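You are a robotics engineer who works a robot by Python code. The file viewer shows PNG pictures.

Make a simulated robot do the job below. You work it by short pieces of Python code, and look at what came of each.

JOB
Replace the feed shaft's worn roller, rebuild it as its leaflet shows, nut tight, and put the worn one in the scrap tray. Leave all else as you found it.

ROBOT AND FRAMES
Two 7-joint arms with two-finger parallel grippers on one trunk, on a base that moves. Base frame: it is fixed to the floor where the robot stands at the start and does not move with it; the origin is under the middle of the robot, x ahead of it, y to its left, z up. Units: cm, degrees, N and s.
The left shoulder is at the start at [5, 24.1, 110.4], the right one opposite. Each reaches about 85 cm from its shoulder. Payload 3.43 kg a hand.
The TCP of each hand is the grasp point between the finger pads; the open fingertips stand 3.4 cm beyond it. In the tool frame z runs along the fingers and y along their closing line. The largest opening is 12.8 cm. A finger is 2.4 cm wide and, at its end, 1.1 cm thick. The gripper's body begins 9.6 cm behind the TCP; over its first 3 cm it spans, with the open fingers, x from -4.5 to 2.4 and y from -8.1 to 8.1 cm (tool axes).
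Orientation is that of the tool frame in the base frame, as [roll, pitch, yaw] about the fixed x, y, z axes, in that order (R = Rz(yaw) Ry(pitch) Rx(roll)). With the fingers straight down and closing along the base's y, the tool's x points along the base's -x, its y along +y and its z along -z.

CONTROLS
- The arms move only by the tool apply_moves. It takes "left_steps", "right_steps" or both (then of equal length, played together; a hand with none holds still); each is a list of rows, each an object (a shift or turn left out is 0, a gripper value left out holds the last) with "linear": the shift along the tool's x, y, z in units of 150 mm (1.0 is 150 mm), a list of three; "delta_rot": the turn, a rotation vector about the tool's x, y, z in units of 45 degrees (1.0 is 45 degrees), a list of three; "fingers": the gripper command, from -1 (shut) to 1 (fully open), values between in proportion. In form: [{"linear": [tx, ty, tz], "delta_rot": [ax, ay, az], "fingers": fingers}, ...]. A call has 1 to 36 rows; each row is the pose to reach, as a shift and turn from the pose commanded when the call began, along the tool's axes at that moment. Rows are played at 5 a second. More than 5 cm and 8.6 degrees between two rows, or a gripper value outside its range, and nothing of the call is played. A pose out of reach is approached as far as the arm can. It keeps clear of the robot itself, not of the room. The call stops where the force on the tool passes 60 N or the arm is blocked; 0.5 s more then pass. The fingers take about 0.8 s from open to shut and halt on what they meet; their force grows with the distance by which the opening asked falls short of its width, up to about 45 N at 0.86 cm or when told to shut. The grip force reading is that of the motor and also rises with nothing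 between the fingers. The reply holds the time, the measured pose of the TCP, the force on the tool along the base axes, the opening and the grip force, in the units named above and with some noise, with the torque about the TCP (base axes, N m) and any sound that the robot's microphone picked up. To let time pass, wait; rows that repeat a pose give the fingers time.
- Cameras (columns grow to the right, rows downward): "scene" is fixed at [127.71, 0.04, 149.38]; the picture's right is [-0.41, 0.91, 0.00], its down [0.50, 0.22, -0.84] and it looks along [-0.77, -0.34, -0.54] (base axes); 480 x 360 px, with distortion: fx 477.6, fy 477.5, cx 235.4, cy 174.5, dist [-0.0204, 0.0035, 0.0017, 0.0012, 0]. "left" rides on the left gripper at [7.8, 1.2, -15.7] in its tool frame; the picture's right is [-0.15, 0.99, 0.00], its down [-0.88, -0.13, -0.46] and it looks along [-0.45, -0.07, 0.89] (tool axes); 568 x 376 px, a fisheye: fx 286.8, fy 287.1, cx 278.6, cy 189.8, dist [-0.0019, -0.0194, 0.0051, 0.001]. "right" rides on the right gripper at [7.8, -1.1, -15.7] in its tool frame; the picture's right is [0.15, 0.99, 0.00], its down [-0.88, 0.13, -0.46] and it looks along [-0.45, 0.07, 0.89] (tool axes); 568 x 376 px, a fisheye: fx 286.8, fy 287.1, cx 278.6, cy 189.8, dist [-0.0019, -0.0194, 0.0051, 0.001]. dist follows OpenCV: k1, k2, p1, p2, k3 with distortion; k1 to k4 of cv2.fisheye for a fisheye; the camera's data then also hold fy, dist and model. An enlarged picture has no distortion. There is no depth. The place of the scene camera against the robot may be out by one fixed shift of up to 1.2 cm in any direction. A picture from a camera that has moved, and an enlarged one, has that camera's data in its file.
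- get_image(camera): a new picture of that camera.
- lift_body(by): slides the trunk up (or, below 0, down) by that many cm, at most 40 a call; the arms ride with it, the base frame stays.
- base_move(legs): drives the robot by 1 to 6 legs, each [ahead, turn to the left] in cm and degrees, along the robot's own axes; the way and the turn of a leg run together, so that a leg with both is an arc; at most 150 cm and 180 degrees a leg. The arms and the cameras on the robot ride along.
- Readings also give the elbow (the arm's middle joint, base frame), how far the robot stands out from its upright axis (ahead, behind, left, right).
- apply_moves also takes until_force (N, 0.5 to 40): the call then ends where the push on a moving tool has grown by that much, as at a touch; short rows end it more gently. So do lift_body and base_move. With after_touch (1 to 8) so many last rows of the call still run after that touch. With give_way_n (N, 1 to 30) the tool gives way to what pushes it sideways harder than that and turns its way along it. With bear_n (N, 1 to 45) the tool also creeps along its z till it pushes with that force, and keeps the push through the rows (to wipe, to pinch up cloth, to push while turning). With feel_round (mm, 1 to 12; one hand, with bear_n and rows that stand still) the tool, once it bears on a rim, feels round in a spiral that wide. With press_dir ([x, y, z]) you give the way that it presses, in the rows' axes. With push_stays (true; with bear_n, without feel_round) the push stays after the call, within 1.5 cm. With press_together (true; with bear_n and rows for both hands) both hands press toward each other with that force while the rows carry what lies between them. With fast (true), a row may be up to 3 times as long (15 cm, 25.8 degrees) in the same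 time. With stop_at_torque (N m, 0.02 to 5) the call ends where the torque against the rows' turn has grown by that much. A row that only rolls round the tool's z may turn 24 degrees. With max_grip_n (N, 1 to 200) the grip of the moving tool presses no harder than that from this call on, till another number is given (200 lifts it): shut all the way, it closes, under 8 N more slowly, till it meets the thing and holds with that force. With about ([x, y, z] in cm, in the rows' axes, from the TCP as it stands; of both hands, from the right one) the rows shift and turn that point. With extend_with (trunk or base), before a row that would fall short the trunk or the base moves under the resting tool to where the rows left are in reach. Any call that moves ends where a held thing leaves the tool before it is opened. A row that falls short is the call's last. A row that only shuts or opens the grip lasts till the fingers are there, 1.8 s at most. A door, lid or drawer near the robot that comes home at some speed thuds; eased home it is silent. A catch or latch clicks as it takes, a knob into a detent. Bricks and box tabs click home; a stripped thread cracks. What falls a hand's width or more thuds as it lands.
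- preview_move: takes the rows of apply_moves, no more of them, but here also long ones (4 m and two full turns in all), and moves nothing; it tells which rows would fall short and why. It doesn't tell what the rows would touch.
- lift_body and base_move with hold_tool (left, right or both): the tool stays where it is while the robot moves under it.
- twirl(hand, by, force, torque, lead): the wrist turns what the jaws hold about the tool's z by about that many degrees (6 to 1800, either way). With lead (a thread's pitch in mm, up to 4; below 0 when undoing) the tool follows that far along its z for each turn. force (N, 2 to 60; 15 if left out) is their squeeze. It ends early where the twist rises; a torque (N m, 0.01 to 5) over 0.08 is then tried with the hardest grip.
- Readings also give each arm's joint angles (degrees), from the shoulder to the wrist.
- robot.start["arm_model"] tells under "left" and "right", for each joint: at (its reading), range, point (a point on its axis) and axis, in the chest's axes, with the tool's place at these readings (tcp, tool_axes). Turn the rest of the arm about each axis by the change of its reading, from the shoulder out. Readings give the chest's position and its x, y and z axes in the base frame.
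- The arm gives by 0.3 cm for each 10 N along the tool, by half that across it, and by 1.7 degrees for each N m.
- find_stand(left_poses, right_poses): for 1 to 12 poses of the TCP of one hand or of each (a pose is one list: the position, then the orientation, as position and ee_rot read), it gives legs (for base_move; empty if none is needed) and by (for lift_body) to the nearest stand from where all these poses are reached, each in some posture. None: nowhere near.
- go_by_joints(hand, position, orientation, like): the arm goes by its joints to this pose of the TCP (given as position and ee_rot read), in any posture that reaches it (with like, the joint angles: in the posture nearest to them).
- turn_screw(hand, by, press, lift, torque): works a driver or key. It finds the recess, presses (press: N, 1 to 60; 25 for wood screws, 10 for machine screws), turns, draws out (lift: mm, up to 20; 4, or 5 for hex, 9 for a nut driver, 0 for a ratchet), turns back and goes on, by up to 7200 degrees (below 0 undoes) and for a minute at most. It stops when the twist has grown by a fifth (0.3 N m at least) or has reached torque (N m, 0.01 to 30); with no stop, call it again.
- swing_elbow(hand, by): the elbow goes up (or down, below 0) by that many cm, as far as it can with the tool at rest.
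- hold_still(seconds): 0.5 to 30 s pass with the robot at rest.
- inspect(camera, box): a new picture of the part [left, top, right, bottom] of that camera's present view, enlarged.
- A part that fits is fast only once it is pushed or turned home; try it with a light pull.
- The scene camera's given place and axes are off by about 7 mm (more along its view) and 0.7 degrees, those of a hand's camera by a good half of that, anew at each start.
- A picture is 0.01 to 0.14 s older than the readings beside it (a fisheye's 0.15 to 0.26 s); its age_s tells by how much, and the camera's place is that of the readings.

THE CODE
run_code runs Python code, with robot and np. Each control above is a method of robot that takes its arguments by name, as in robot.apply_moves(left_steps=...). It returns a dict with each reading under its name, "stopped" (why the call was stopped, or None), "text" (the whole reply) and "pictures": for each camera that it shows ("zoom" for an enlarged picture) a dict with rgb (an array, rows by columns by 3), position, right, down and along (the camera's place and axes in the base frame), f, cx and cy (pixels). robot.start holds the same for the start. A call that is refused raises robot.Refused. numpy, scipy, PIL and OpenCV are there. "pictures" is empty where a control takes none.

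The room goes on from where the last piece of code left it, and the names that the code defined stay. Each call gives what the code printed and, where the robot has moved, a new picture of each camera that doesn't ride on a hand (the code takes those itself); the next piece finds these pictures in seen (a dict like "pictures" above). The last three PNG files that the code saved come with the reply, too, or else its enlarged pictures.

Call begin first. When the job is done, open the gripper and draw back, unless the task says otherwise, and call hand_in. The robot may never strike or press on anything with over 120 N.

Request:
begin()

```text
The code runs in /workdir/runs/start0.
clock: 0.0
left_position: [36.96, -4.04, 116.83]
left_ee_rot: [180.0, 0.0, 180.0]
left_ft_force: [0.3, 0.5, 0.1]
left_torque: [-0.01, 0.03, 0.03]
left_width: 12.82
left_grasp_force: 0.0
left_joint angles: [122.8, 0.3, -74.7, 70.3, -61.8, 113.2, -99.6]
left_elbow: [30.94, 22.35, 127.75]
right_position: [29.41, -32.73, 119.36]
right_ee_rot: [179.9, 0.0, -180.0]
right_ft_force: [0.1, 0.6, 0.4]
right_torque: [0.01, -0.03, 0.02]
right_width: 12.79
right_grasp_force: 0.1
right_joint angles: [0.1, 128.0, 39.7, 101.7, -40.5, 111.6, -144.2]
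right_elbow: [6.58, -47.73, 130.29]
trunk travel left (down, up): [-27.5, 12.6]
robot x, y, heading: [0.16, -0.09, 0.2]
stands out: [41.5, 28.0, 29.6, 55.2]
chest position: [0.07, -0.07, 110.3]
chest axes: [[1.0, 0.0, 0.0], [0.0, 1.0, 0.0], [0.0, 0.0, 1.0]]
at 0 s; pictures: scene
```

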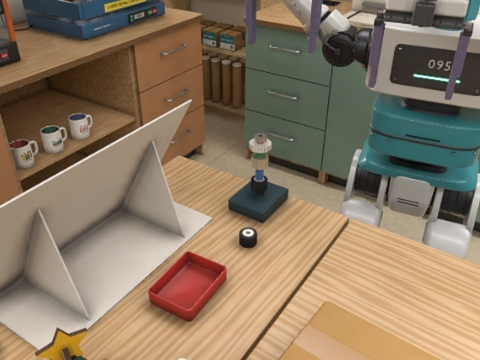

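```python
from PIL import Image
import cv2
def save(p,name,scale=1):
    im=Image.fromarray(p['rgb'].astype(np.uint8))
    if scale!=1: im=im.resize((int(im.width*scale),int(im.height*scale)),Image.LANCZOS)
    im.save(name)
print(robot.start.keys())
print(robot.start['arm_model'])
for c in ['left','right']:
    r=robot.get_image(camera=c)
    print(r['text'])
    p=r['pictures'][c]
    print({k:v for k,v in p.items() if k!='rgb'})
    save(p,c+'.png',1.5)
r=robot.inspect(camera='scene',box=[200,115,320,260])
save(r['pictures']['zoom'],'z.png')
print({k:v for k,v in r['pictures']['zoom'].items() if k!='rgb'})
```

```text
dict_keys(['stopped', 'text', 'clock', 'left_position', 'left_ee_rot', 'left_ft_force', 'left_torque', 'left_width', 'left_grasp_force', 'left_joint angles', 'left_elbow', 'right_position', 'right_ee_rot', 'right_ft_force', 'right_torque', 'right_width', 'right_grasp_force', 'right_joint angles', 'right_elbow', 'trunk travel left (down, up)', 'robot x, y, heading', 'stands out', 'chest position', 'chest axes', 'pictures', 'arm_model'])
{'left': {'at': [122.83, 0.34, -74.69, 70.3, -61.76, 113.23, -99.57], 'range': [[-66.0, 170.0], [-23.0, 147.0], [-147.0, 147.0], [2.0, 144.0], [-164.0, 164.0], [-115.0, 115.0], [-172.0, 172.0]], 'point': [[5.0, 17.67, 0.0], [5.0, 24.11, 0.0], [12.81, 24.17, 5.04], [30.77, 22.37, 17.26], [33.92, 14.33, 21.91], [37.04, -4.15, 29.96], [37.04, -4.15, 24.46]], 'axis': [[0.0, -1.0, 0.0], [-0.5422, 0.0, 0.8403], [-0.8402, -0.006, -0.5422], [0.5243, -0.264, -0.8096], [-0.153, 0.906, -0.3946], [0.9861, 0.1664, -0.0002], [0.0001, 0.0002, 1.0]], 'slides': [False, False, False, False, False, False, False], 'tcp': [37.03, -4.15, 6.36], 'tool_axes': [[-1.0, -0.0001, 0.0001], [-0.0001, 1.0, -0.0002], [-0.0001, -0.0002, -1.0]]}, 'right':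 {'at': [0.08, 128.03, 39.69, 101.67, -40.55, 111.64, -144.16], 'range': [[-66.0, 170.0], [-23.0, 147.0], [-147.0, 147.0], [2.0, 144.0], [-164.0, 164.0], [-115.0, 115.0], [-172.0, 172.0]], 'point': [[5.0, -17.68, 0.0], [5.0, -24.12, 0.0], [4.99, -31.44, 5.73], [6.51, -47.75, 20.11], [14.05, -43.9, 25.06], [29.41, -32.79, 32.59], [29.41, -32.78, 27.09]], 'axis': [[0.0, -1.0, 0.0], [-1.0, 0.0, -0.0014], [-0.0009, -0.7877, 0.6161], [-0.6396, 0.474, 0.6052], [0.753, 0.5446, 0.3692], [-0.5865, 0.81, 0.0013], [-0.0005, 0.0013, -1.0]], 'slides': [False, False, False, False, False, False, False], 'tcp': [29.4, -32.76, 8.99], 'tool_axes': [[-1.0, -0.0012, 0.0005], [-0.0012, 1.0, 0.0013], [-0.0005, 0.0013, -1.0]]}}
taken
{'position': array([ 29.36,  -3.04, 132.47]), 'right': array([0.1454, 0.9893, 0.    ]), 'down': array([ 0.8813, -0.1295,  0.4544]), 'along': array([ 0.4496, -0.0661, -0.8908]), 'f': 286.8, 'cx': 278.6, 'cy': 189.8, 'fy': 287.1, 'dist': array([-0.0019, -0.0194,  0.0051,  0.001 ]), 'model': 'fisheye', 'age_s': 0.231}
taken
{'position': array([ 21.66, -33.92, 135.04]), 'right': array([-0.1507,  0.9885,  0.0015]), 'down': array([0.8797, 0.1334, 0.4565]), 'along': array([ 0.451 ,  0.0701, -0.8898]), 'f': 286.8, 'cx': 278.6, 'cy': 189.8, 'fy': 287.1, 'dist': array([-0.0019, -0.0194,  0.0051,  0.001 ]), 'model': 'fisheye', 'age_s': 0.218}
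{'position': array([1.2771e+02, 4.0000e-02, 1.4938e+02]), 'right': array([-0.4051,  0.9143,  0.    ]), 'down': array([ 0.4976,  0.2205, -0.8389]), 'along': array([-0.767 , -0.3398, -0.5443]), 'f': 1179.1, 'cx': 179.2, 'cy': 147.1, 'age_s': 0.115}
at 0 s; pictures: left.png, right.png, z.png
```

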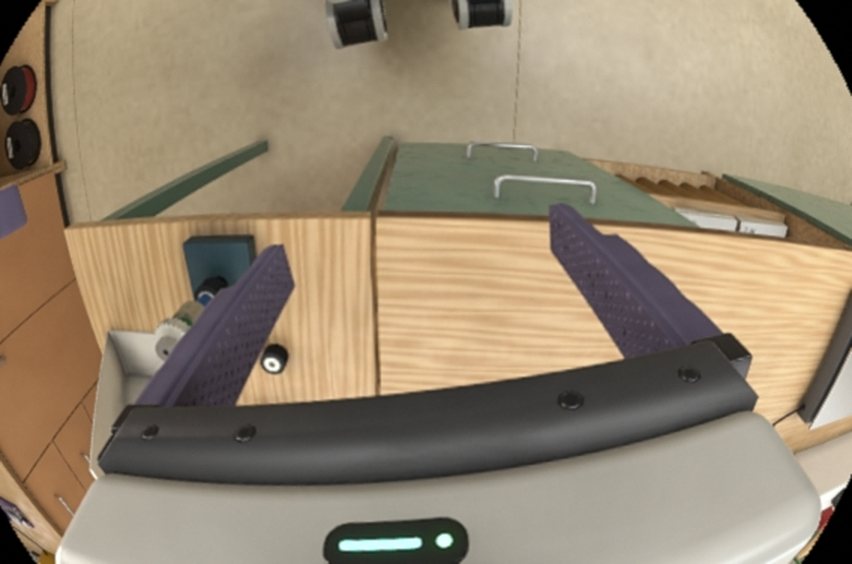

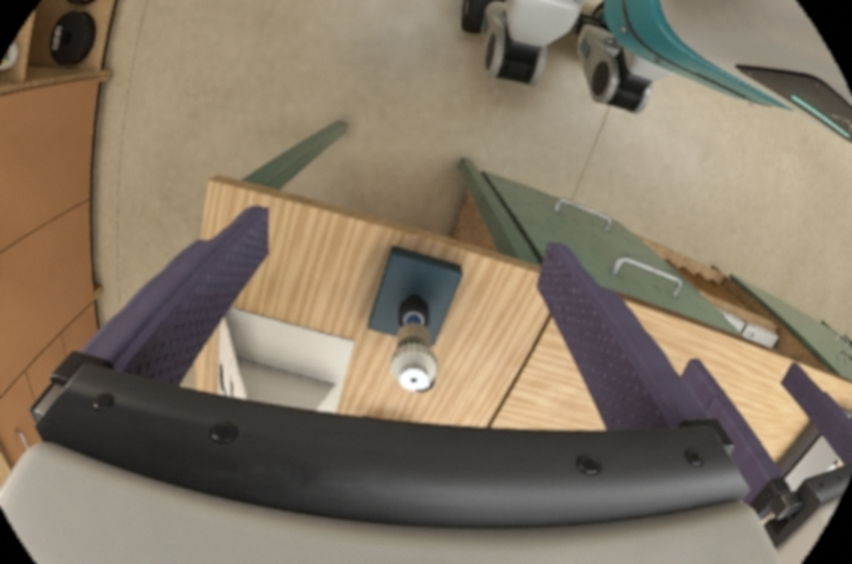

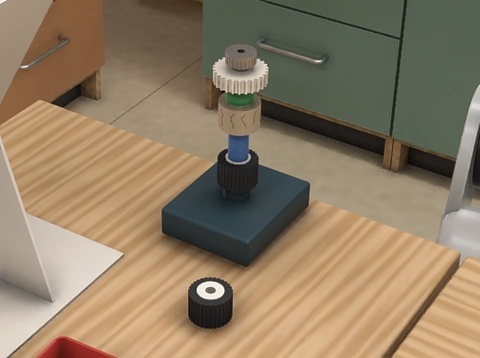

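```python
r=robot.inspect(camera='scene',box=[228,125,292,205])
save(r['pictures']['zoom'],'z.png',2)
zs=r['pictures']['zoom']
print({k:v for k,v in zs.items() if k!='rgb'},zs['rgb'].shape)
r=robot.inspect(camera='scene',box=[0,80,240,360])
save(r['pictures']['zoom'],'z2.png',2)
r=robot.get_image(camera='scene')
sc=r['pictures']['scene']
save(sc,'z3.png',2.5)
```

```text
{'position': array([1.2771e+02, 4.0000e-02, 1.4938e+02]), 'right': array([-0.4051,  0.9143,  0.    ]), 'down': array([ 0.4976,  0.2205, -0.8389]), 'along': array([-0.767 , -0.3398, -0.5443]), 'f': 2137.6, 'cx': 129.8, 'cy': 221.9, 'age_s': 0.115} (358, 480, 3)
at 0 s; pictures: z.png, z2.png, z3.png
```

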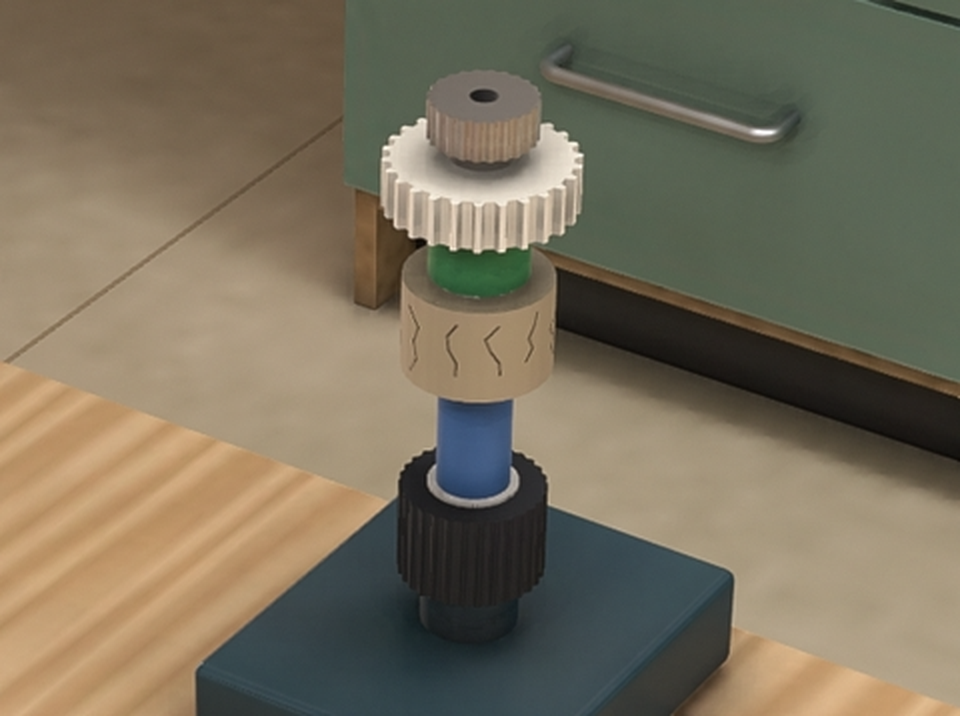

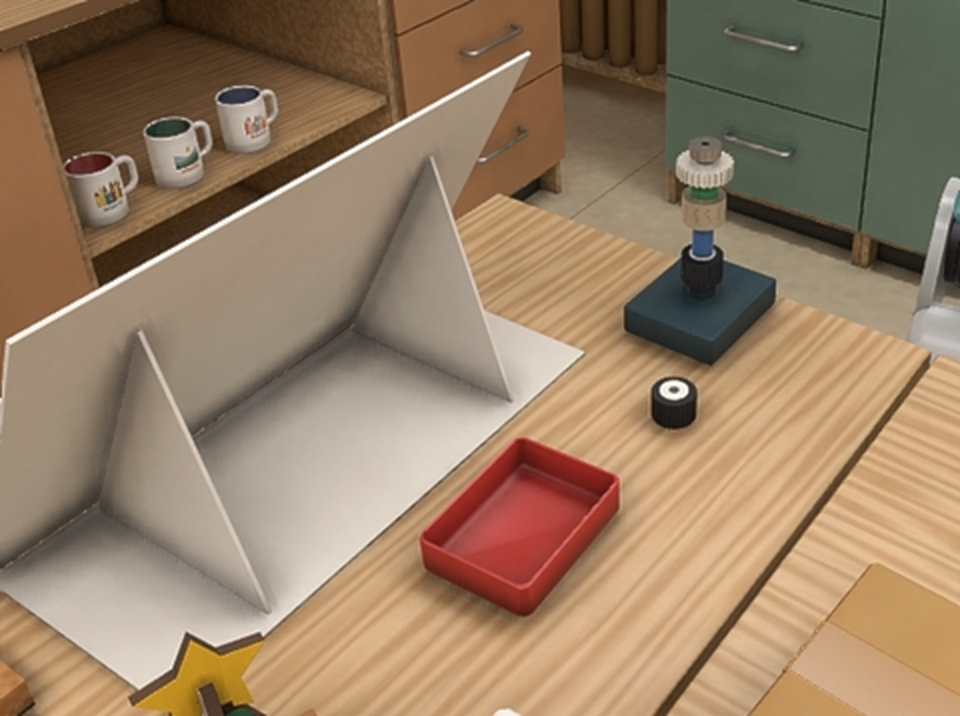

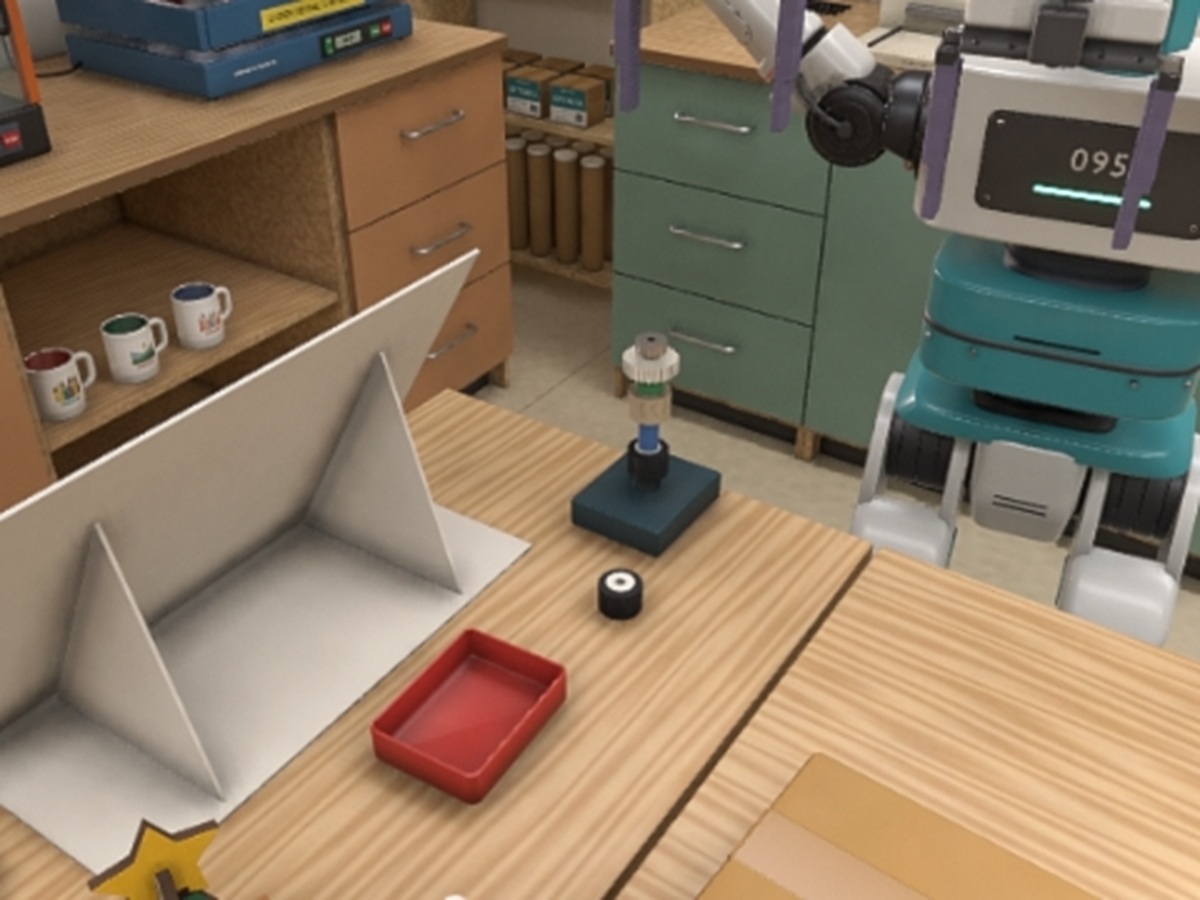

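```python
from scipy.spatial.transform import Rotation as Rot
def ray(p,u,v):
    f=p['f']; fy=p.get('fy',f)
    K=np.array([[f,0,p['cx']],[0,fy,p['cy']],[0,0,1.]])
    pt=np.array([[[u,v]]],float)
    if p.get('model')=='fisheye':
        x,y=cv2.fisheye.undistortPoints(pt,K,np.array(p['dist'],float))[0,0]
    elif 'dist' in p:
        x,y=cv2.undistortPoints(pt,K,np.array(p['dist'],float))[0,0]
    else:
        x,y=(u-p['cx'])/f,(v-p['cy'])/fy
    d=np.array(p['along'])+x*np.array(p['right'])+y*np.array(p['down'])
    return np.array(p['position'],float),d/np.linalg.norm(d)
def proj(p,X):
    X=np.array(X,float)-p['position']
    c=np.array([X@p['right'],X@p['down'],X@p['along']])
    f=p['f']; fy=p.get('fy',f)
    K=np.array([[f,0,p['cx']],[0,fy,p['cy']],[0,0,1.]])
    if p.get('model')=='fisheye':
        return cv2.fisheye.projectPoints(c.reshape(1,1,3),np.zeros(3),np.zeros(3),K,np.array(p['dist'],float))[0][0,0]
    d=np.array(p['dist'],float) if 'dist' in p else np.zeros(5)
    return cv2.projectPoints(c.reshape(1,1,3),np.zeros(3),np.zeros(3),K,d)[0][0,0]
def tri(rays):
    A=np.zeros((3,3));b=np.zeros(3)
    for o,d in rays:
        M=np.eye(3)-np.outer(d,d);A+=M;b+=M@o
    X=np.linalg.solve(A,b)
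    return X,[round(float(np.linalg.norm(np.cross(X-o,d))),2) for o,d in rays]
def onz(r,z):
    o,d=r; return o+d*(z-o[2])/d[2]
pl=robot.get_image(camera='left')['pictures']['left']
pr=robot.get_image(camera='right')['pictures']['right']
np.set_printoptions(precision=2,suppress=True)
print('nut top',tri([ray(zs,484/2,96/2),ray(pr,414/1.5,379/1.5),ray(pl,167/1.5,352/1.5)]))
print('new roller top',tri([ray(sc,620/2.5,581/2.5),ray(pl,273/1.5,364/1.5)]))
print('table corner',tri([ray(sc,447/2.5,390/2.5),ray(pl,66/1.5,228/1.5),ray(pr,210/1.5,180/1.5)]))
print('table corner2',tri([ray(sc,870/2.5,543/2.5),ray(pl,375/1.5,213/1.5)]))
print('stand foot',tri([ray(sc,531/2.5,546/2.5),ray(pr,354/1.5,340/1.5)]))
```

```text
nut top (array([ 47.68, -30.07, 103.37]), [0.19, 0.2, 0.04])
new roller top (array([ 60.35, -27.11,  88.73]), [0.02, 0.02])
table corner (array([ 35.81, -57.39,  85.75]), [0.53, 0.19, 0.65])
table corner2 (array([ 43.3 , -10.4 ,  85.43]), [0.35, 0.35])
stand foot (array([ 56.21, -37.28,  86.07]), [0.26, 0.26])
at 0 s; pictures: none, as the robot has not moved
```

```python
def S(u,v,z): return onz(ray(sc,u/2.5,v/2.5),z)
for n,(u,v) in dict(foot1=(531,546),foot2=(221,818),foot3=(100,872),rib1b=(460,590),rib1f=(306,520),rib2b=(222,798),rib2f=(60,693),base1=(572,521),base2=(657,556),base3=(720,494),tray1=(476,803),tray2=(376,757),tray3=(566,697),box=(817,755),newr=(620,608)).items():
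    print(n,S(u,v,85.8))
for z in [100,105,110,115]:
    print(z,S(478,251,z),S(0,515,z),S(383,351,z),S(98,524,z))
```

```text
foot1 [ 55.91 -37.16  85.8 ]
foot2 [ 90.01 -43.1   85.8 ]
foot3 [ 96.53 -47.39  85.8 ]
rib1b [ 63.45 -39.91  85.8 ]
rib1f [ 60.66 -56.99  85.8 ]
rib2b [ 88.65 -44.09  85.8 ]
rib2f [ 85.7  -61.26  85.8 ]
base1 [ 51.26 -35.42  85.8 ]
base2 [ 52.81 -26.8   85.8 ]
base3 [ 42.1 -24.8  85.8]
tray1 [ 82.08 -28.36  85.8 ]
tray2 [ 81.39 -36.59  85.8 ]
tray3 [ 70.85 -26.96  85.8 ]
box [68.82 -8.73 85.8 ]
newr [ 60.19 -27.11  85.8 ]
100 [ 31.45 -54.7  100.  ] [ 83.8 -64.1 100. ] [ 52.99 -52.29 100.  ] [ 81.81 -57.08 100.  ]
105 [ 41.2  -49.16 105.  ] [ 88.24 -57.61 105.  ] [ 60.55 -46.99 105.  ] [ 86.46 -51.3  105.  ]
110 [ 50.95 -43.62 110.  ] [ 92.69 -51.11 110.  ] [ 68.12 -41.69 110.  ] [ 91.11 -45.51 110.  ]
115 [ 60.69 -38.08 115.  ] [ 97.14 -44.62 115.  ] [ 75.69 -36.39 115.  ] [ 95.76 -39.73 115.  ]
at 0 s; pictures: none, as the robot has not moved
```

```python
print('bench foot',S(503,386,0), 'top corner', S(503,35,85), S(0,225,85))
print('bench foot R',onz(ray(pr,100/1.5,292/1.5),0),onz(ray(pr,105/1.5,75/1.5),0))
state={}
def upd(r):
    global state
    state=r; return r
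upd(robot.start)
def pose(h):
    return np.array(state[h+'_position'],float),Rot.from_euler('xyz',state[h+'_ee_rot'],degrees=True).as_matrix()
def rows_to(h,P,R=None,f=None,step=4.0,ang=7.5,start=None,n=None):
    p0,R0=pose(h) if start is None else start
    if R is None: R=R0
    d=R0.T@(np.array(P,float)-p0); rv=Rot.from_matrix(R0.T@R).as_rotvec()
    if n is None: n=max(1,int(np.ceil(max(np.linalg.norm(d)/step,np.degrees(np.linalg.norm(rv))/ang))))
    rows=[]
    for i in range(1,n+1):
        row={'linear':list(map(float,d*i/n/15)),'delta_rot':list(map(float,np.degrees(rv)*i/n/45))}
        if f is not None: row['fingers']=float(f)
        rows.append(row)
    return rows
def brief(r,h):
    print(h,'t',r['clock'],'pos',r[h+'_position'],'rot',r[h+'_ee_rot'],'F',r[h+'_ft_force'],'T',r[h+'_torque'],'w',r[h+'_width'],'g',r[h+'_grasp_force'],'stop',r['stopped'])
def move(h,P,R=None,f=None,step=4.0,ang=7.5,quiet=False,**kw):
    rows=rows_to(h,P,R,f,step,ang)
    while len(rows)>36:
        r=upd(robot.apply_moves(**{h+'_steps':rows[:36]},**kw))
        if r['stopped']: brief(r,h); return r
        rows=rows_to(h,P,R,f,step,ang)
    r=upd(robot.apply_moves(**{h+'_steps':rows},**kw))
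    if not quiet: brief(r,h)
    return r
def prev(h,P,R=None):
    r=robot.preview_move(**{h+'_steps':rows_to(h,P,R,step=10,ang=15)})
    print(r['text']); return r
CAM={'right':(np.array([7.8,-1.1,-15.7]),np.array([[0.15,0.99,0],[-0.88,0.13,-0.46],[-0.45,0.07,0.89]])),
     'left':(np.array([7.8,1.2,-15.7]),np.array([[-0.15,0.99,0],[-0.88,-0.13,-0.46],[-0.45,-0.07,0.89]]))}
def campose(h,C,T,up):
    a=np.array(T,float)-C; a/=np.linalg.norm(a)
    dn=-np.array(up,float); dn-=a*(dn@a); dn/=np.linalg.norm(dn)
    rt=np.cross(dn,a)
    W=np.array([rt,dn,a]).T
    U,_,Vt=np.linalg.svd(W@CAM[h][1]); R=U@Vt
    return np.array(C,float)-R@CAM[h][0],R
def eul(R): return Rot.from_matrix(R).as_euler('xyz',degrees=True)
for up in ([0,0,1],[0.7,-0.7,0],[-0.5,-0.5,-0.7],[-0.7,0.7,0],[0.3,-0.8,-0.5]):
    P,R=campose('right',[42,-74,124],[73,-53,99],up)
    print(up,P,eul(R),'wrist',P-23.6*R[:,2]); prev('right',P,R)
```

```text
bench foot [ -95.04 -121.64    0.  ] top corner [ -95.63 -118.33   85.  ] [  20.83 -136.02   85.  ]
bench foot R [ 114.82 -161.99    0.  ] [  22.37 -148.97    0.  ]
[0, 0, 1] [ 54.12 -65.67 114.39] [-127.45  -79.26  -18.83] wrist [ 34.73 -78.85 117.07]
right hand would fall short: row 6, 7, 8, 9, 10, 11 (row 6: joint 6 at its end (1 is at the shoulder); short by 0.5 cm and 2.0 degrees; no clear posture reaches the last pose from here; it does with the base 20.0 cm ahead and 0.0 to the left; it does with the tool turned by [-3.0, 1.0, -15.0] degrees about the base axes; with extend_with the robot looks for a place from which the rows are in reach)
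[0.7, -0.7, 0] [ 54.24 -65.91 114.34] [-117.52  -11.87  -80.42] wrist [ 33.23 -67.18 125.01]
right hand would fall short: row 3, 4, 5, 6, 7, 8 (row 3: joint 6, 7 at its end (1 is at the shoulder); short by 5.3 cm and 15.0 degrees; another posture of the arm reaches the last pose; with extend_with the robot looks for a place from which the rows are in reach)
[-0.5, -0.5, -0.7] [ 54.09 -65.96 114.11] [-177.2    29.37 -147.67] wrist [ 43.7  -71.17 134.65]
right hand would fall short: row 2, 3, 4, 5 (row 2: joint 6, 7 at its end (1 is at the shoulder); short by 1.4 cm and 1.0 degrees; no clear posture reaches the last pose from here; it does with the base 20.0 cm ahead and 0.0 to the left; it does with the tool turned by [-22.0, -14.0, -15.0] degrees about the base axes; with extend_with the robot looks for a place from which the rows are in reach)
[-0.7, 0.7, 0] [ 53.95 -65.71 114.15] [124.1  -17.24 145.34] wrist [ 46.06 -84.01 126.79]
right hand would fall short: row 3, 4, 5 (row 3: joint 6, 7 at its end (1 is at the shoulder); short by 0.9 cm and 1.0 degrees; no clear posture reaches the last pose from here; with extend_with the robot looks for a place from which the rows are in reach)
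[0.3, -0.8, -0.5] [ 54.2  -65.98 114.24] [-135.93   14.2  -102.75] wrist [ 37.27 -66.41 130.67]
right hand would fall short: row 2, 3, 4, 5, 6 (row 2: joint 6, 7 at its end (1 is at the shoulder); short by 2.0 cm and 4.0 degrees; another posture of the arm reaches the last pose; with extend_with the robot looks for a place from which the rows are in reach)
at 0 s; pictures: scene
```

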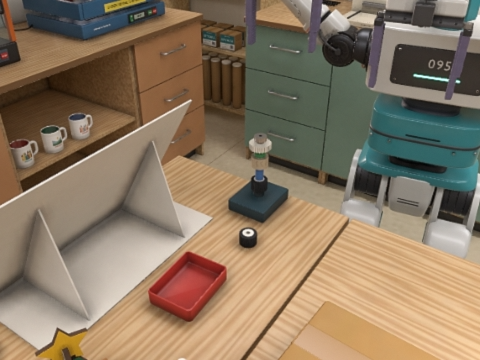

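```python
from scipy.optimize import least_squares
AM=robot.start['arm_model']
def fk(h,q,chest=None,full=False):
    m=AM[h]; R=np.eye(3); t=np.zeros(3); pts=[]
    for i in range(7):
        a=np.array(m['axis'][i]);a=a/np.linalg.norm(a);p=np.array(m['point'][i])
        pts.append(R@p+t)
        Ri=Rot.from_rotvec(a*np.radians(q[i]-m['at'][i])).as_matrix()
        t=t+R@(p-Ri@p); R=R@Ri
    P=R@np.array(m['tcp'])+t; RR=R@np.array(m['tool_axes']).T
    c=np.array(state['chest position'] if chest is None else chest); CA=np.array(state['chest axes']).T
    if full: return c+CA@P,CA@RR,[c+CA@x for x in pts]
    return c+CA@P,CA@RR
def ik(h,P,R,q0,chest=None,w=0.002):
    rg=np.array(AM[h]['range']); q0=np.clip(np.array(q0,float),rg[:,0]+1,rg[:,1]-1)
    def res(q):
        p,r=fk(h,q,chest); return np.r_[p-P,np.degrees(Rot.from_matrix(r@R.T).as_rotvec())*0.5,w*(q-q0)]
    s=least_squares(res,q0,bounds=(rg[:,0],rg[:,1]),max_nfev=60)
    return s.x,np.linalg.norm(s.fun[:6]),float(np.min(np.minimum(s.x-rg[:,0],rg[:,1]-s.x)))
print(fk('right',state['right_joint angles'])[0],fk('left',state['left_joint angles'])[0])
q0=state['right_joint angles']
for C in ([42,-74,124],[38,-72,126]):
  for up in ([0,0,1],[0.4,-0.4,0.7],[0.7,-0.7,0],[0.3,-0.8,-0.5]):
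    P,R=campose('right',C,[73,-53,99],up)
    for qq in (q0,[60,60,0,40,0,0,0],[60,60,0,40,-90,80,90]):
        q,e,m=ik('right',P,R,qq)
        print(C,up,q.round(0),round(e,2),round(m),fk('right',q,full=True)[2][3])
```

```text
[ 29.46 -32.8  119.29] [ 37.11  -4.25 116.63]
[42, -74, 124] [0, 0, 1] [-66. 118.  10.  11.  53.  92. -80.] 1.13 0 [ 19.3  -51.49 114.48]
[42, -74, 124] [0, 0, 1] [ 97.  64. -42.   8. -59.  93. -73.] 1.1 6 [ 19.76 -51.36 113.64]
[42, -74, 124] [0, 0, 1] [ 95.  62. -13.   8. -87.  95. -72.] 1.1 6 [ 19.77 -51.35 113.63]
[42, -74, 124] [0.4, -0.4, 0.7] [ -55.  131.   11.    2. -164.  -80. -172.] 17.94 0 [ 23.09 -47.38 120.42]
[42, -74, 124] [0.4, -0.4, 0.7] [ 54.  84. -26.  55. -49.  59. -14.] 0.0 53 [  9.67 -54.89 109.21]
[42, -74, 124] [0.4, -0.4, 0.7] [ 49.  65.  16.  55. -88.  77.  -7.] 0.0 38 [ 15.73 -52.56 103.48]
[42, -74, 124] [0.7, -0.7, 0] [  -8.  128.  -24.   65. -164.  -40. -172.] 0.54 0 [  9.59 -49.04 128.38]
[42, -74, 124] [0.7, -0.7, 0] [ -1. 116. -11.  66. -17.  40.  25.] 0.0 31 [  7.24 -52.11 123.75]
[42, -74, 124] [0.7, -0.7, 0] [ 54.  73.  -1.  66. -99.  75.  50.] 0.0 40 [ 13.74 -53.77 106.44]
[42, -74, 124] [0.3, -0.8, -0.5] [ -29.  145.  -40.   51. -143.  -60. -135.] 0.0 2 [ 18.36 -43.04 131.11]
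[42, -74, 124] [0.3, -0.8, -0.5] [-29. 112.  41.  51. 119. -68. -97.] 0.01 35 [ 12.58 -52.52 120.59]
[42, -74, 124] [0.3, -0.8, -0.5] [  86.   63.  -20.   51. -119.   94.   83.] 0.0 21 [ 19.84 -51.5  111.22]
[38, -72, 126] [0, 0, 1] [-28. 101.  28.  42.  -3.  72. -72.] 0.0 38 [  9.73 -54.49 115.34]
[38, -72, 126] [0, 0, 1] [ 65.  79. -25.  42. -47.  79. -58.] 0.0 36 [ 12.01 -54.45 109.08]
[38, -72, 126] [0, 0, 1] [ 61.  66.  14.  42. -83.  91. -52.] 0.0 24 [ 16.7  -52.69 106.07]
[38, -72, 126] [0.4, -0.4, 0.7] [  -7.  143.  -26.   70. -164.  -37. -172.] 18.87 0 [  9.6  -43.68 134.06]
[38, -72, 126] [0.4, -0.4, 0.7] [ 41. 102. -34.  70. -23.  44. -20.] 0.0 45 [  2.75 -54.73 115.49]
[38, -72, 126] [0.4, -0.4, 0.7] [ 37.  63.  32.  70. -96.  79.   3.] 0.0 36 [ 14.27 -52.33 100.89]
[38, -72, 126] [0.7, -0.7, 0] [   3.  134.  -33.   77. -164.  -33. -172.] 0.65 0 [  5.49 -47.38 130.97]
[38, -72, 126] [0.7, -0.7, 0] [ 14. 123. -26.  78. -17.  33.  28.] 0.0 24 [  2.98 -50.75 126.27]
[38, -72, 126] [0.7, -0.7, 0] [  39.   72.   18.   78. -106.   79.   57.] 0.0 36 [ 12.2  -53.87 104.53]
[38, -72, 126] [0.3, -0.8, -0.5] [ -15.  147.  -39.   65. -157.  -50. -130.] 0.0 0 [ 13.04 -42.12 134.38]
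[38, -72, 126] [0.3, -0.8, -0.5] [ -9. 107.  28.  65. 109. -68. -86.] 0.0 40 [  8.31 -53.53 119.97]
[38, -72, 126] [0.3, -0.8, -0.5] [  79.   69.  -16.   65. -117.   97.   92.] 0.0 18 [ 16.97 -52.88 109.86]
at 0 s; pictures: none, as the robot has not moved
```

```python
P,R=campose('right',[38,-72,126],[73,-53,99],[0,0,1])
print(P,eul(R))
p0,R0=pose('right')
from scipy.spatial.transform import Slerp
def mid(Ra,Rb,t): return Slerp([0,1],Rot.from_matrix([Ra,Rb]))(t).as_matrix()
Rm=mid(R0,R,0.5)
prev('right',[36,-60,121],Rm)
r=move('right',[36,-60,121],Rm)
print(r['right_joint angles'])
prev('right',P,R)
```

```text
[ 50.82 -64.93 116.29] [-129.15  -79.01  -22.78]
right hand would fall short: row 4, 5, 6 (row 4: joint 2, 6, 7 at its end (1 is at the shoulder); short by 2.2 cm and 6.0 degrees; no clear posture reaches the last pose from here; it does with the tool turned by [-8.0, -17.0, -24.0] degrees about the base axes; with extend_with the robot looks for a place from which the rows are in reach)
right t 2.0 pos [33.16, -48.82, 120.29] rot [153.2, -18.4, 147.5] F [-0.8, -0.5, -0.1] T [-0.01, 0.01, 0.01] w 12.79 g 0.1 stop None
[-7.8, 144.7, -24.7, 57.2, 0.1, 115.3, -172.1]
right hand would fall short: row 1, 2, 3, 4, 5, 6, 7, 8 (row 1: joint 2, 6, 7 at its end (1 is at the shoulder); short by 2.7 cm and 13.0 degrees; another posture of the arm reaches the last pose; with extend_with the robot looks for a place from which the rows are in reach)
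at 2 s; pictures: scene
```

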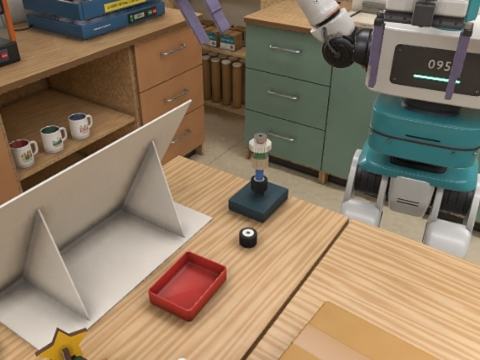

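```python
q1=np.array(state['right_joint angles'])
P1=P+np.array([-6,-2,8])
q,e,m=ik('right',P1,R,[-28,101,28,42,-3,72,-72]);print(q,e,m)
for t in np.linspace(0,1,7):
    p,r_,pts=fk('right',q1+(q-q1)*t,full=True);print(p,r_[:,2],pts[3])
```

```text
[-14.77 104.66  25.64  31.4  -10.27  84.77 -63.11] 0.000553081088015645 29.40391894519549
[ 33.13 -48.8  120.31] [ 0.    0.53 -0.85] [ 10.11 -42.71 134.59]
[ 36.97 -49.96 119.94] [ 0.15  0.56 -0.82] [ 10.37 -45.26 132.34]
[ 40.37 -51.47 120.32] [ 0.3   0.6  -0.74] [ 10.46 -47.57 129.85]
[ 43.08 -53.7  121.31] [ 0.47  0.62 -0.63] [ 10.36 -49.6  127.16]
[ 44.87 -56.95 122.61] [ 0.62  0.62 -0.48] [ 10.07 -51.34 124.3 ]
[ 45.52 -61.37 123.77] [ 0.76  0.57 -0.31] [  9.58 -52.77 121.29]
[ 44.82 -66.93 124.29] [ 0.87  0.47 -0.12] [  8.9  -53.89 118.18]
at 2 s; pictures: none, as the robot has not moved
```

```python
r=upd(robot.go_by_joints(hand='right',position=list(map(float,P1)),orientation=list(map(float,eul(R))),like=list(map(float,q))))
brief(r,'right'); print(r['right_joint angles'])
def snap(c,name=None,scale=1.5):
    p=robot.get_image(camera=c)['pictures'][c]
    if name is not False: save(p,name or c+'.png',scale)
    return p
def zoom(c,box,name='z.png',scale=1.5):
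    p=robot.inspect(camera=c,box=[int(round(b)) for b in box])['pictures']['zoom']
    if name: save(p,name,scale)
    return p
pr=snap('right')
```

```text
Traceback (most recent call last):
  File "code9", line 2, in <module>
    r=upd(robot.go_by_joints(hand='right',position=list(map(float,P1)),orientation=list(map(float,eul(R))),like=list(map(float,q))))
          ~~~~~~~~~~~~~~~~~~^^^^^^^^^^^^^^^^^^^^^^^^^^^^^^^^^^^^^^^^^^^^^^^^^^^^^^^^^^^^^^^^^^^^^^^^^^^^^^^^^^^^^^^^^^^^^^^^^^^^^^^
Refused: it found no way there; nothing moved
at 2 s; pictures: scene
```

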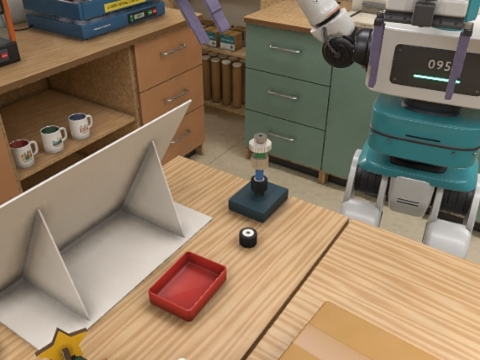

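```python
def snap(c,name=None,scale=1.5):
    p=robot.get_image(camera=c)['pictures'][c]
    if name is not False: save(p,name or c+'.png',scale)
    return p
def zoom(c,box,name='z.png',scale=1.5):
    p=robot.inspect(camera=c,box=[int(round(b)) for b in box])['pictures']['zoom']
    if name: save(p,name,scale)
    return p
def rows_from_poses(h,poses,f=None):
    p0,R0=pose(h); rows=[]
    for P_,R_ in poses:
        row={'linear':list(map(float,R0.T@(np.array(P_)-p0)/15)),'delta_rot':list(map(float,np.degrees(Rot.from_matrix(R0.T@R_).as_rotvec())/45))}
        if f is not None: row['fingers']=float(f)
        rows.append(row)
    return rows
poses=[fk('right',q1+(q-q1)*t) for t in np.linspace(0,1,25)[1:]]
rows=rows_from_poses('right',poses)
r=robot.preview_move(right_steps=rows);print(r)
```

```text
{'stopped': None, 'text': 'every row is in reach', 'every row is in reach': '', 'pictures': {}}
at 2 s; pictures: scene
```

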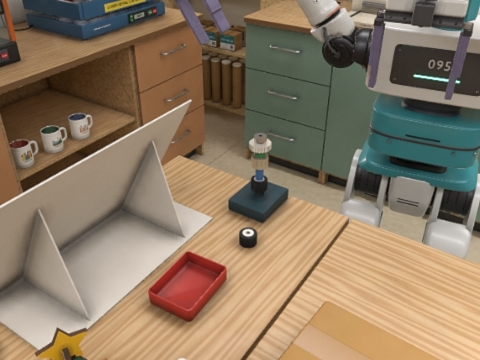

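```python
r=upd(robot.apply_moves(right_steps=rows)); brief(r,'right'); print(r['right_joint angles'], r['chest position'])
pr=snap('right')
```

```text
right t 7.2 pos [44.87, -66.85, 124.25] rot [-130.4, -78.7, -21.5] F [-0.2, -0.9, 0.3] T [0.02, 0.01, 0.0] w 12.79 g 0.1 stop None
[-11.2, 113.7, -11.2, 31.7, 23.6, 85.8, -72.6] [-0.06, 0.01, 110.26]
at 7 s; pictures: scene, right.png
```

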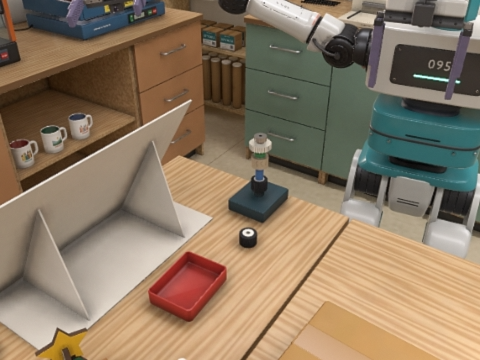

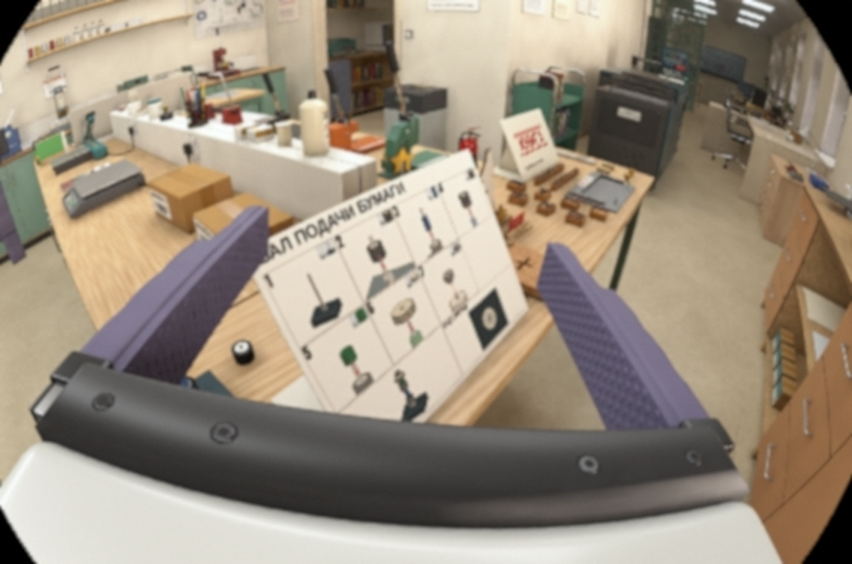

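```python
def ok(h,P,R=None):
    r=robot.preview_move(**{h+'_steps':rows_to(h,P,R,step=6,ang=10)})
    g='every row is in reach' in r['text']
    if not g: print(r['text'])
    return g
def go(h,P,R=None,**kw):
    if not ok(h,P,R): raise RuntimeError('not in reach')
    return move(h,P,R,**kw)
P,R=campose('right',[41,-76,118],[73,-56,94],[0.25,-0.1,1])
print(P,eul(R),ik('right',P,R,state['right_joint angles']))
go('right',P,R)
pr=snap('right')
```

```text
[ 53.63 -68.04 108.74] [-106.77  -69.5   -48.15] (array([-66.  , 114.61,   3.59,  20.07,  59.46,  83.86, -78.15]), np.float64(0.0890217080454157), 7.084395292622503e-10)
right t 8.9 pos [53.8, -68.03, 108.91] rot [-106.7, -69.6, -48.5] F [-0.1, -0.2, -0.2] T [-0.03, -0.04, -0.01] w 12.79 g 0.0 stop None
at 9 s; pictures: scene, right.png
```

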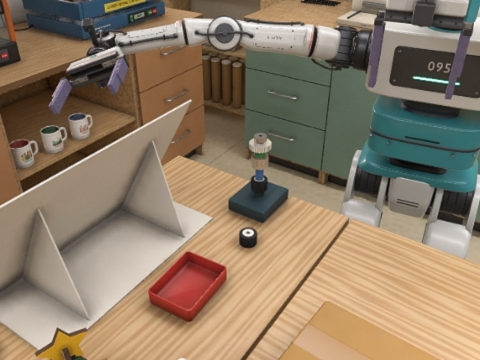

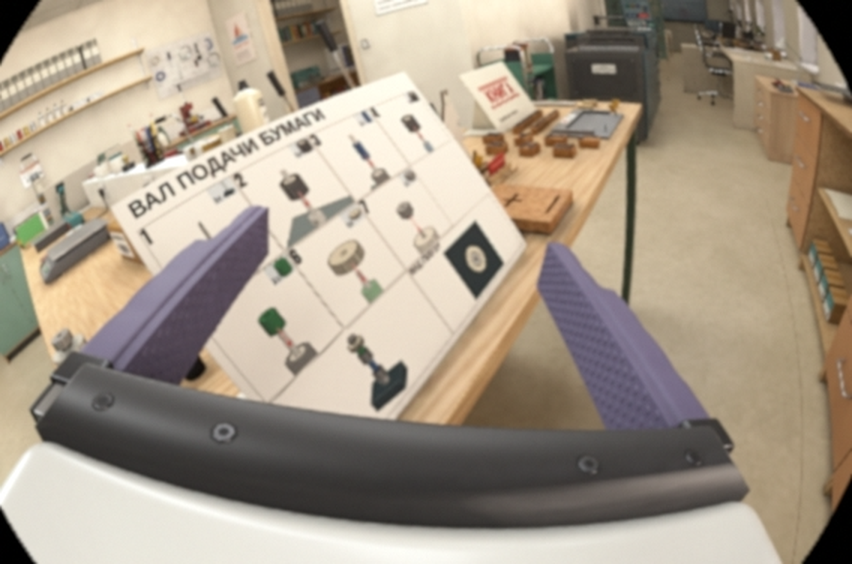

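```python
z1=zoom('right',[170,45,320,165],'z1.png',2)
z2=zoom('right',[215,105,355,215],'z2.png',2)
z3=zoom('right',[150,160,300,285],'z3.png',2)
print(z1['rgb'].shape)
```

```text
(568, 568, 3)
at 9 s; pictures: z1.png, z2.png, z3.png
```

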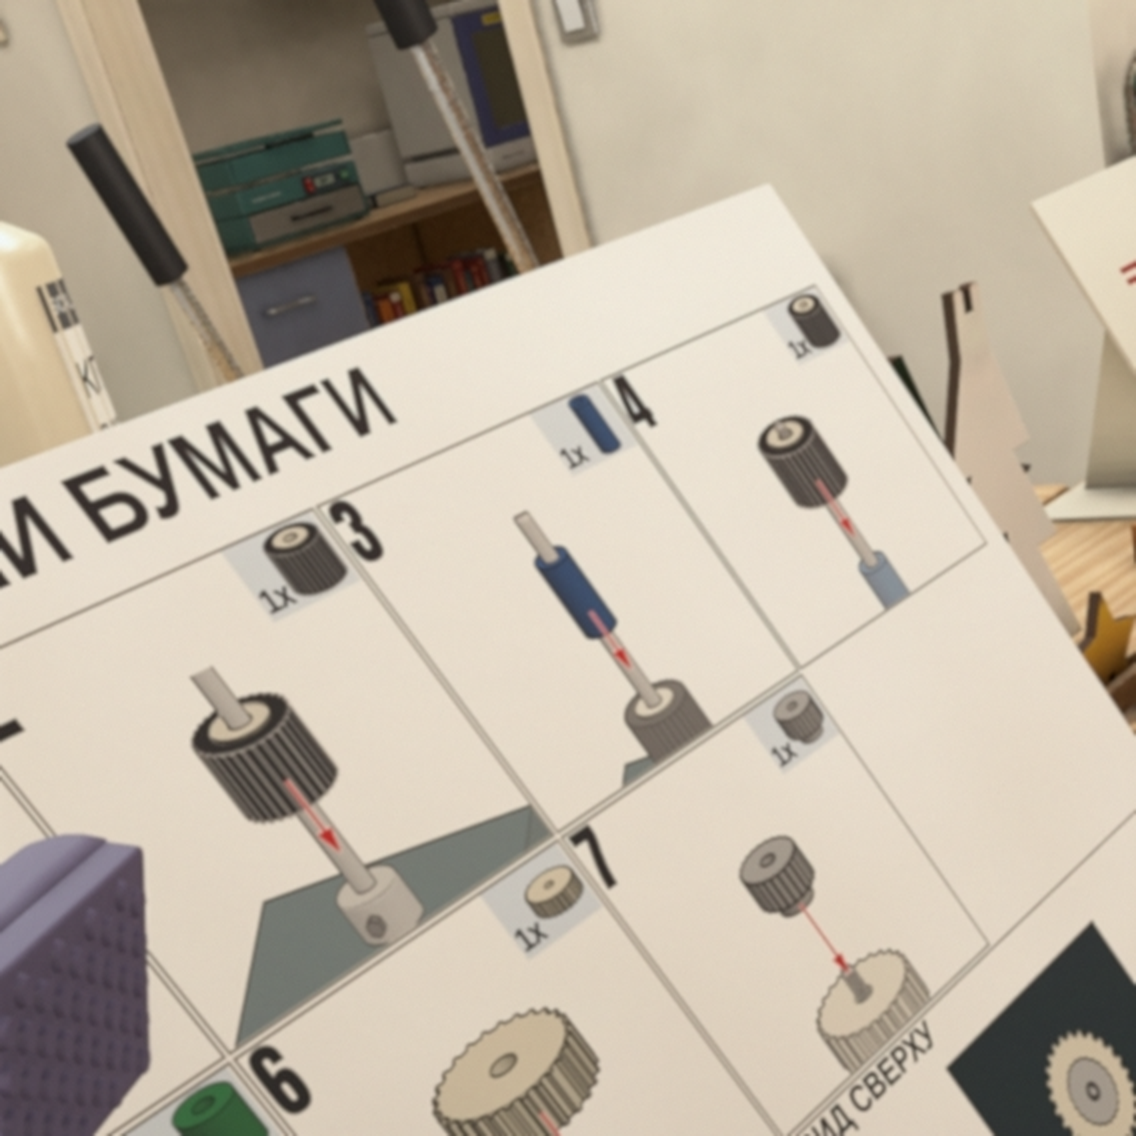

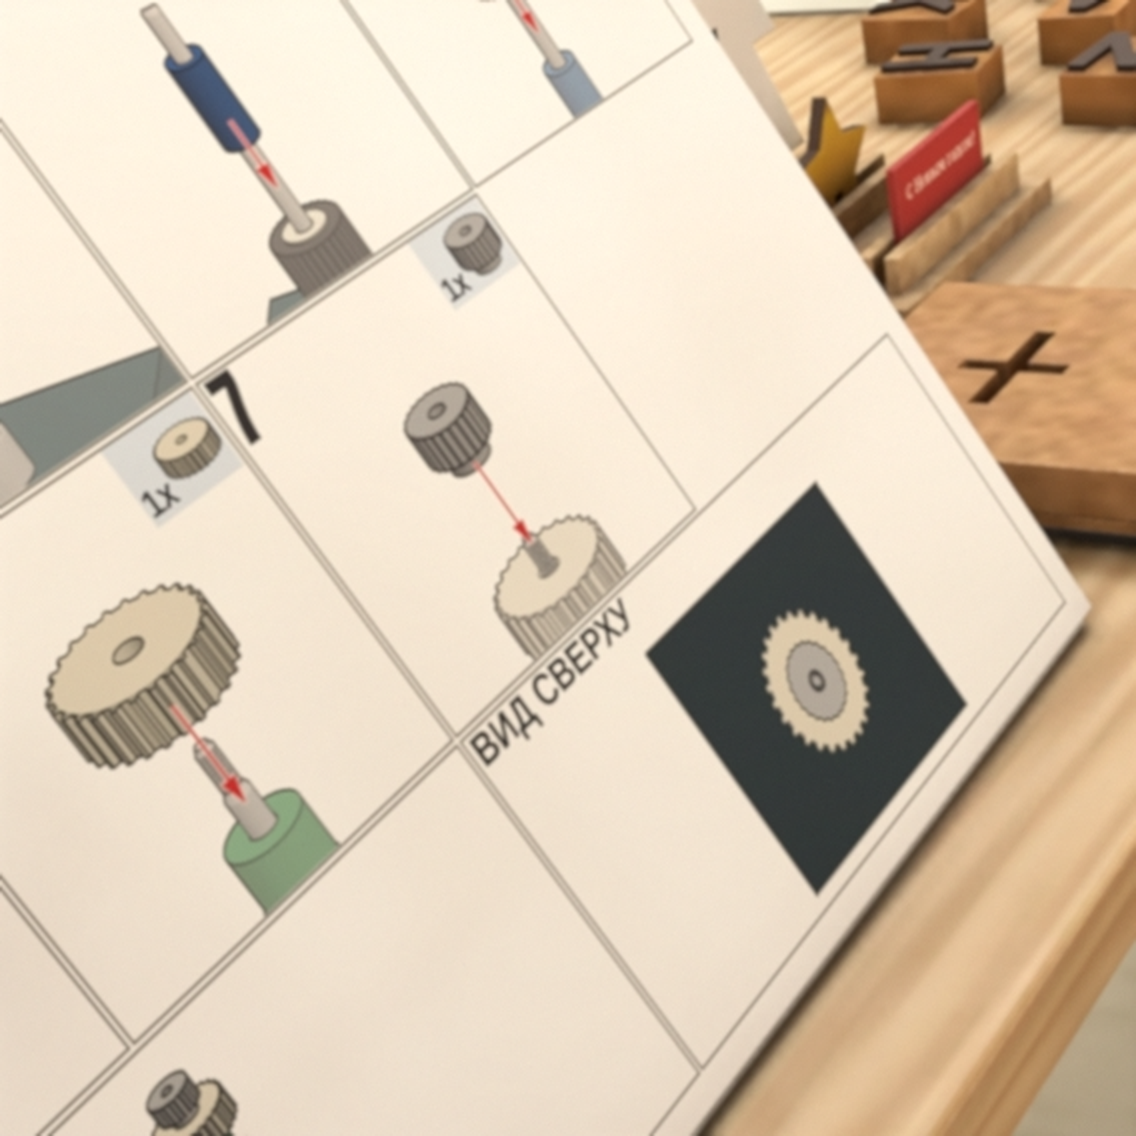

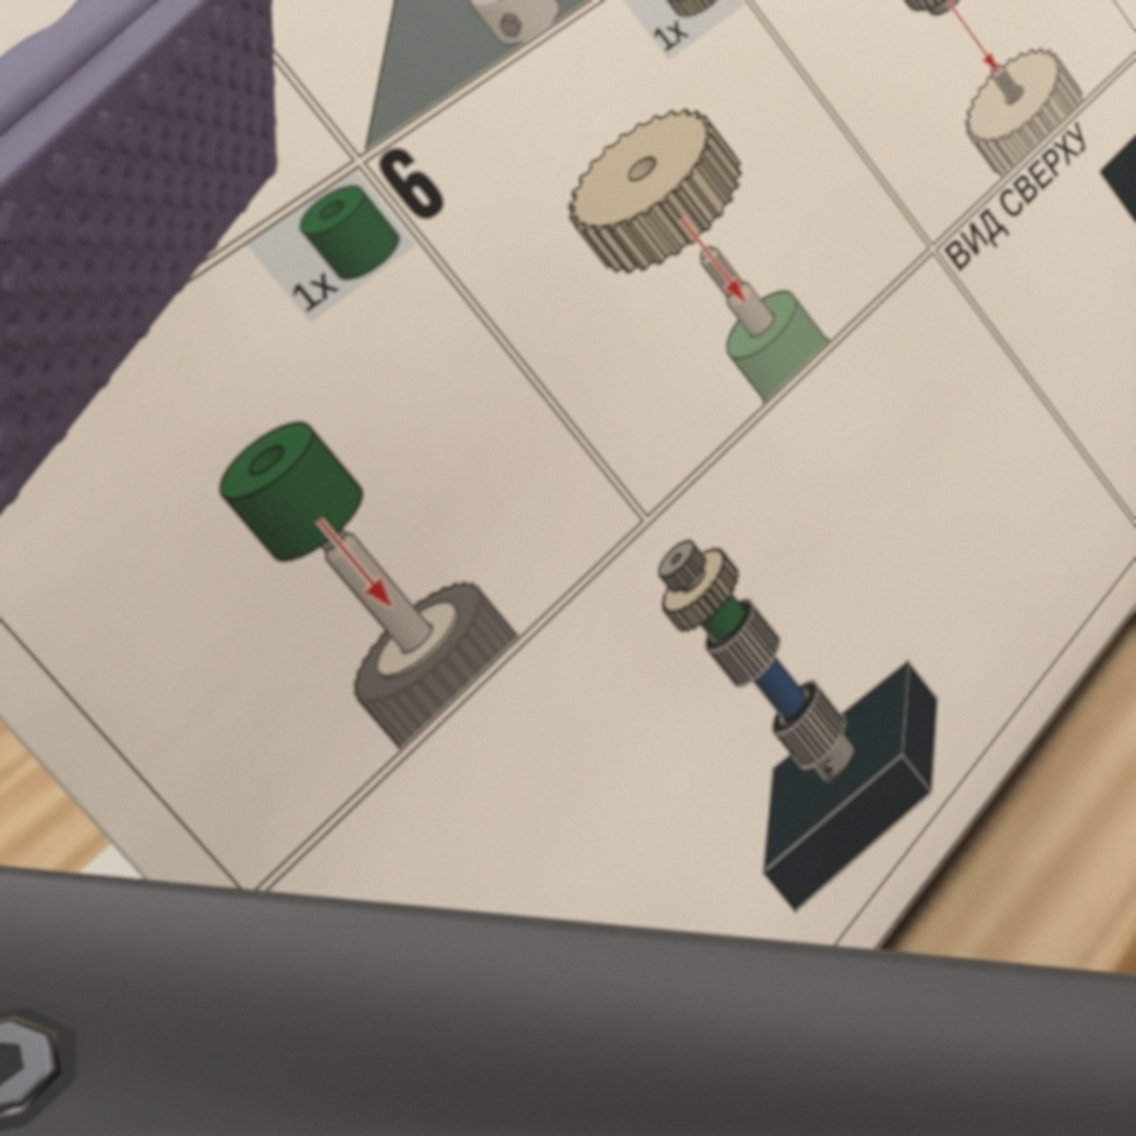

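```python
z=zoom('right',[220,215,290,280],'z3.png',1.5)
P,R=campose('right',[37,-75,116],[60,-55,95],[0.15,0.0,1])
print(P,eul(R),ik('right',P,R,state['right_joint angles']))
go('right',P,R)
pr=snap('right')
z=zoom('right',[180,60,390,270],'z1.png',2)
```

```text
[ 47.94 -65.38 106.19] [-118.76  -74.33  -23.96] (array([-66.  , 111.81,  -0.69,  20.22,  58.8 ,  98.98, -87.71]), np.float64(0.046036820411705516), 1.8474111129762605e-13)
right t 9.9 pos [47.84, -65.26, 106.08] rot [-119.8, -74.4, -23.0] F [-0.4, 0.5, 0.6] T [0.0, -0.05, 0.0] w 12.79 g 0.1 stop None
at 10 s; pictures: scene, z3.png, right.png, z1.png
```

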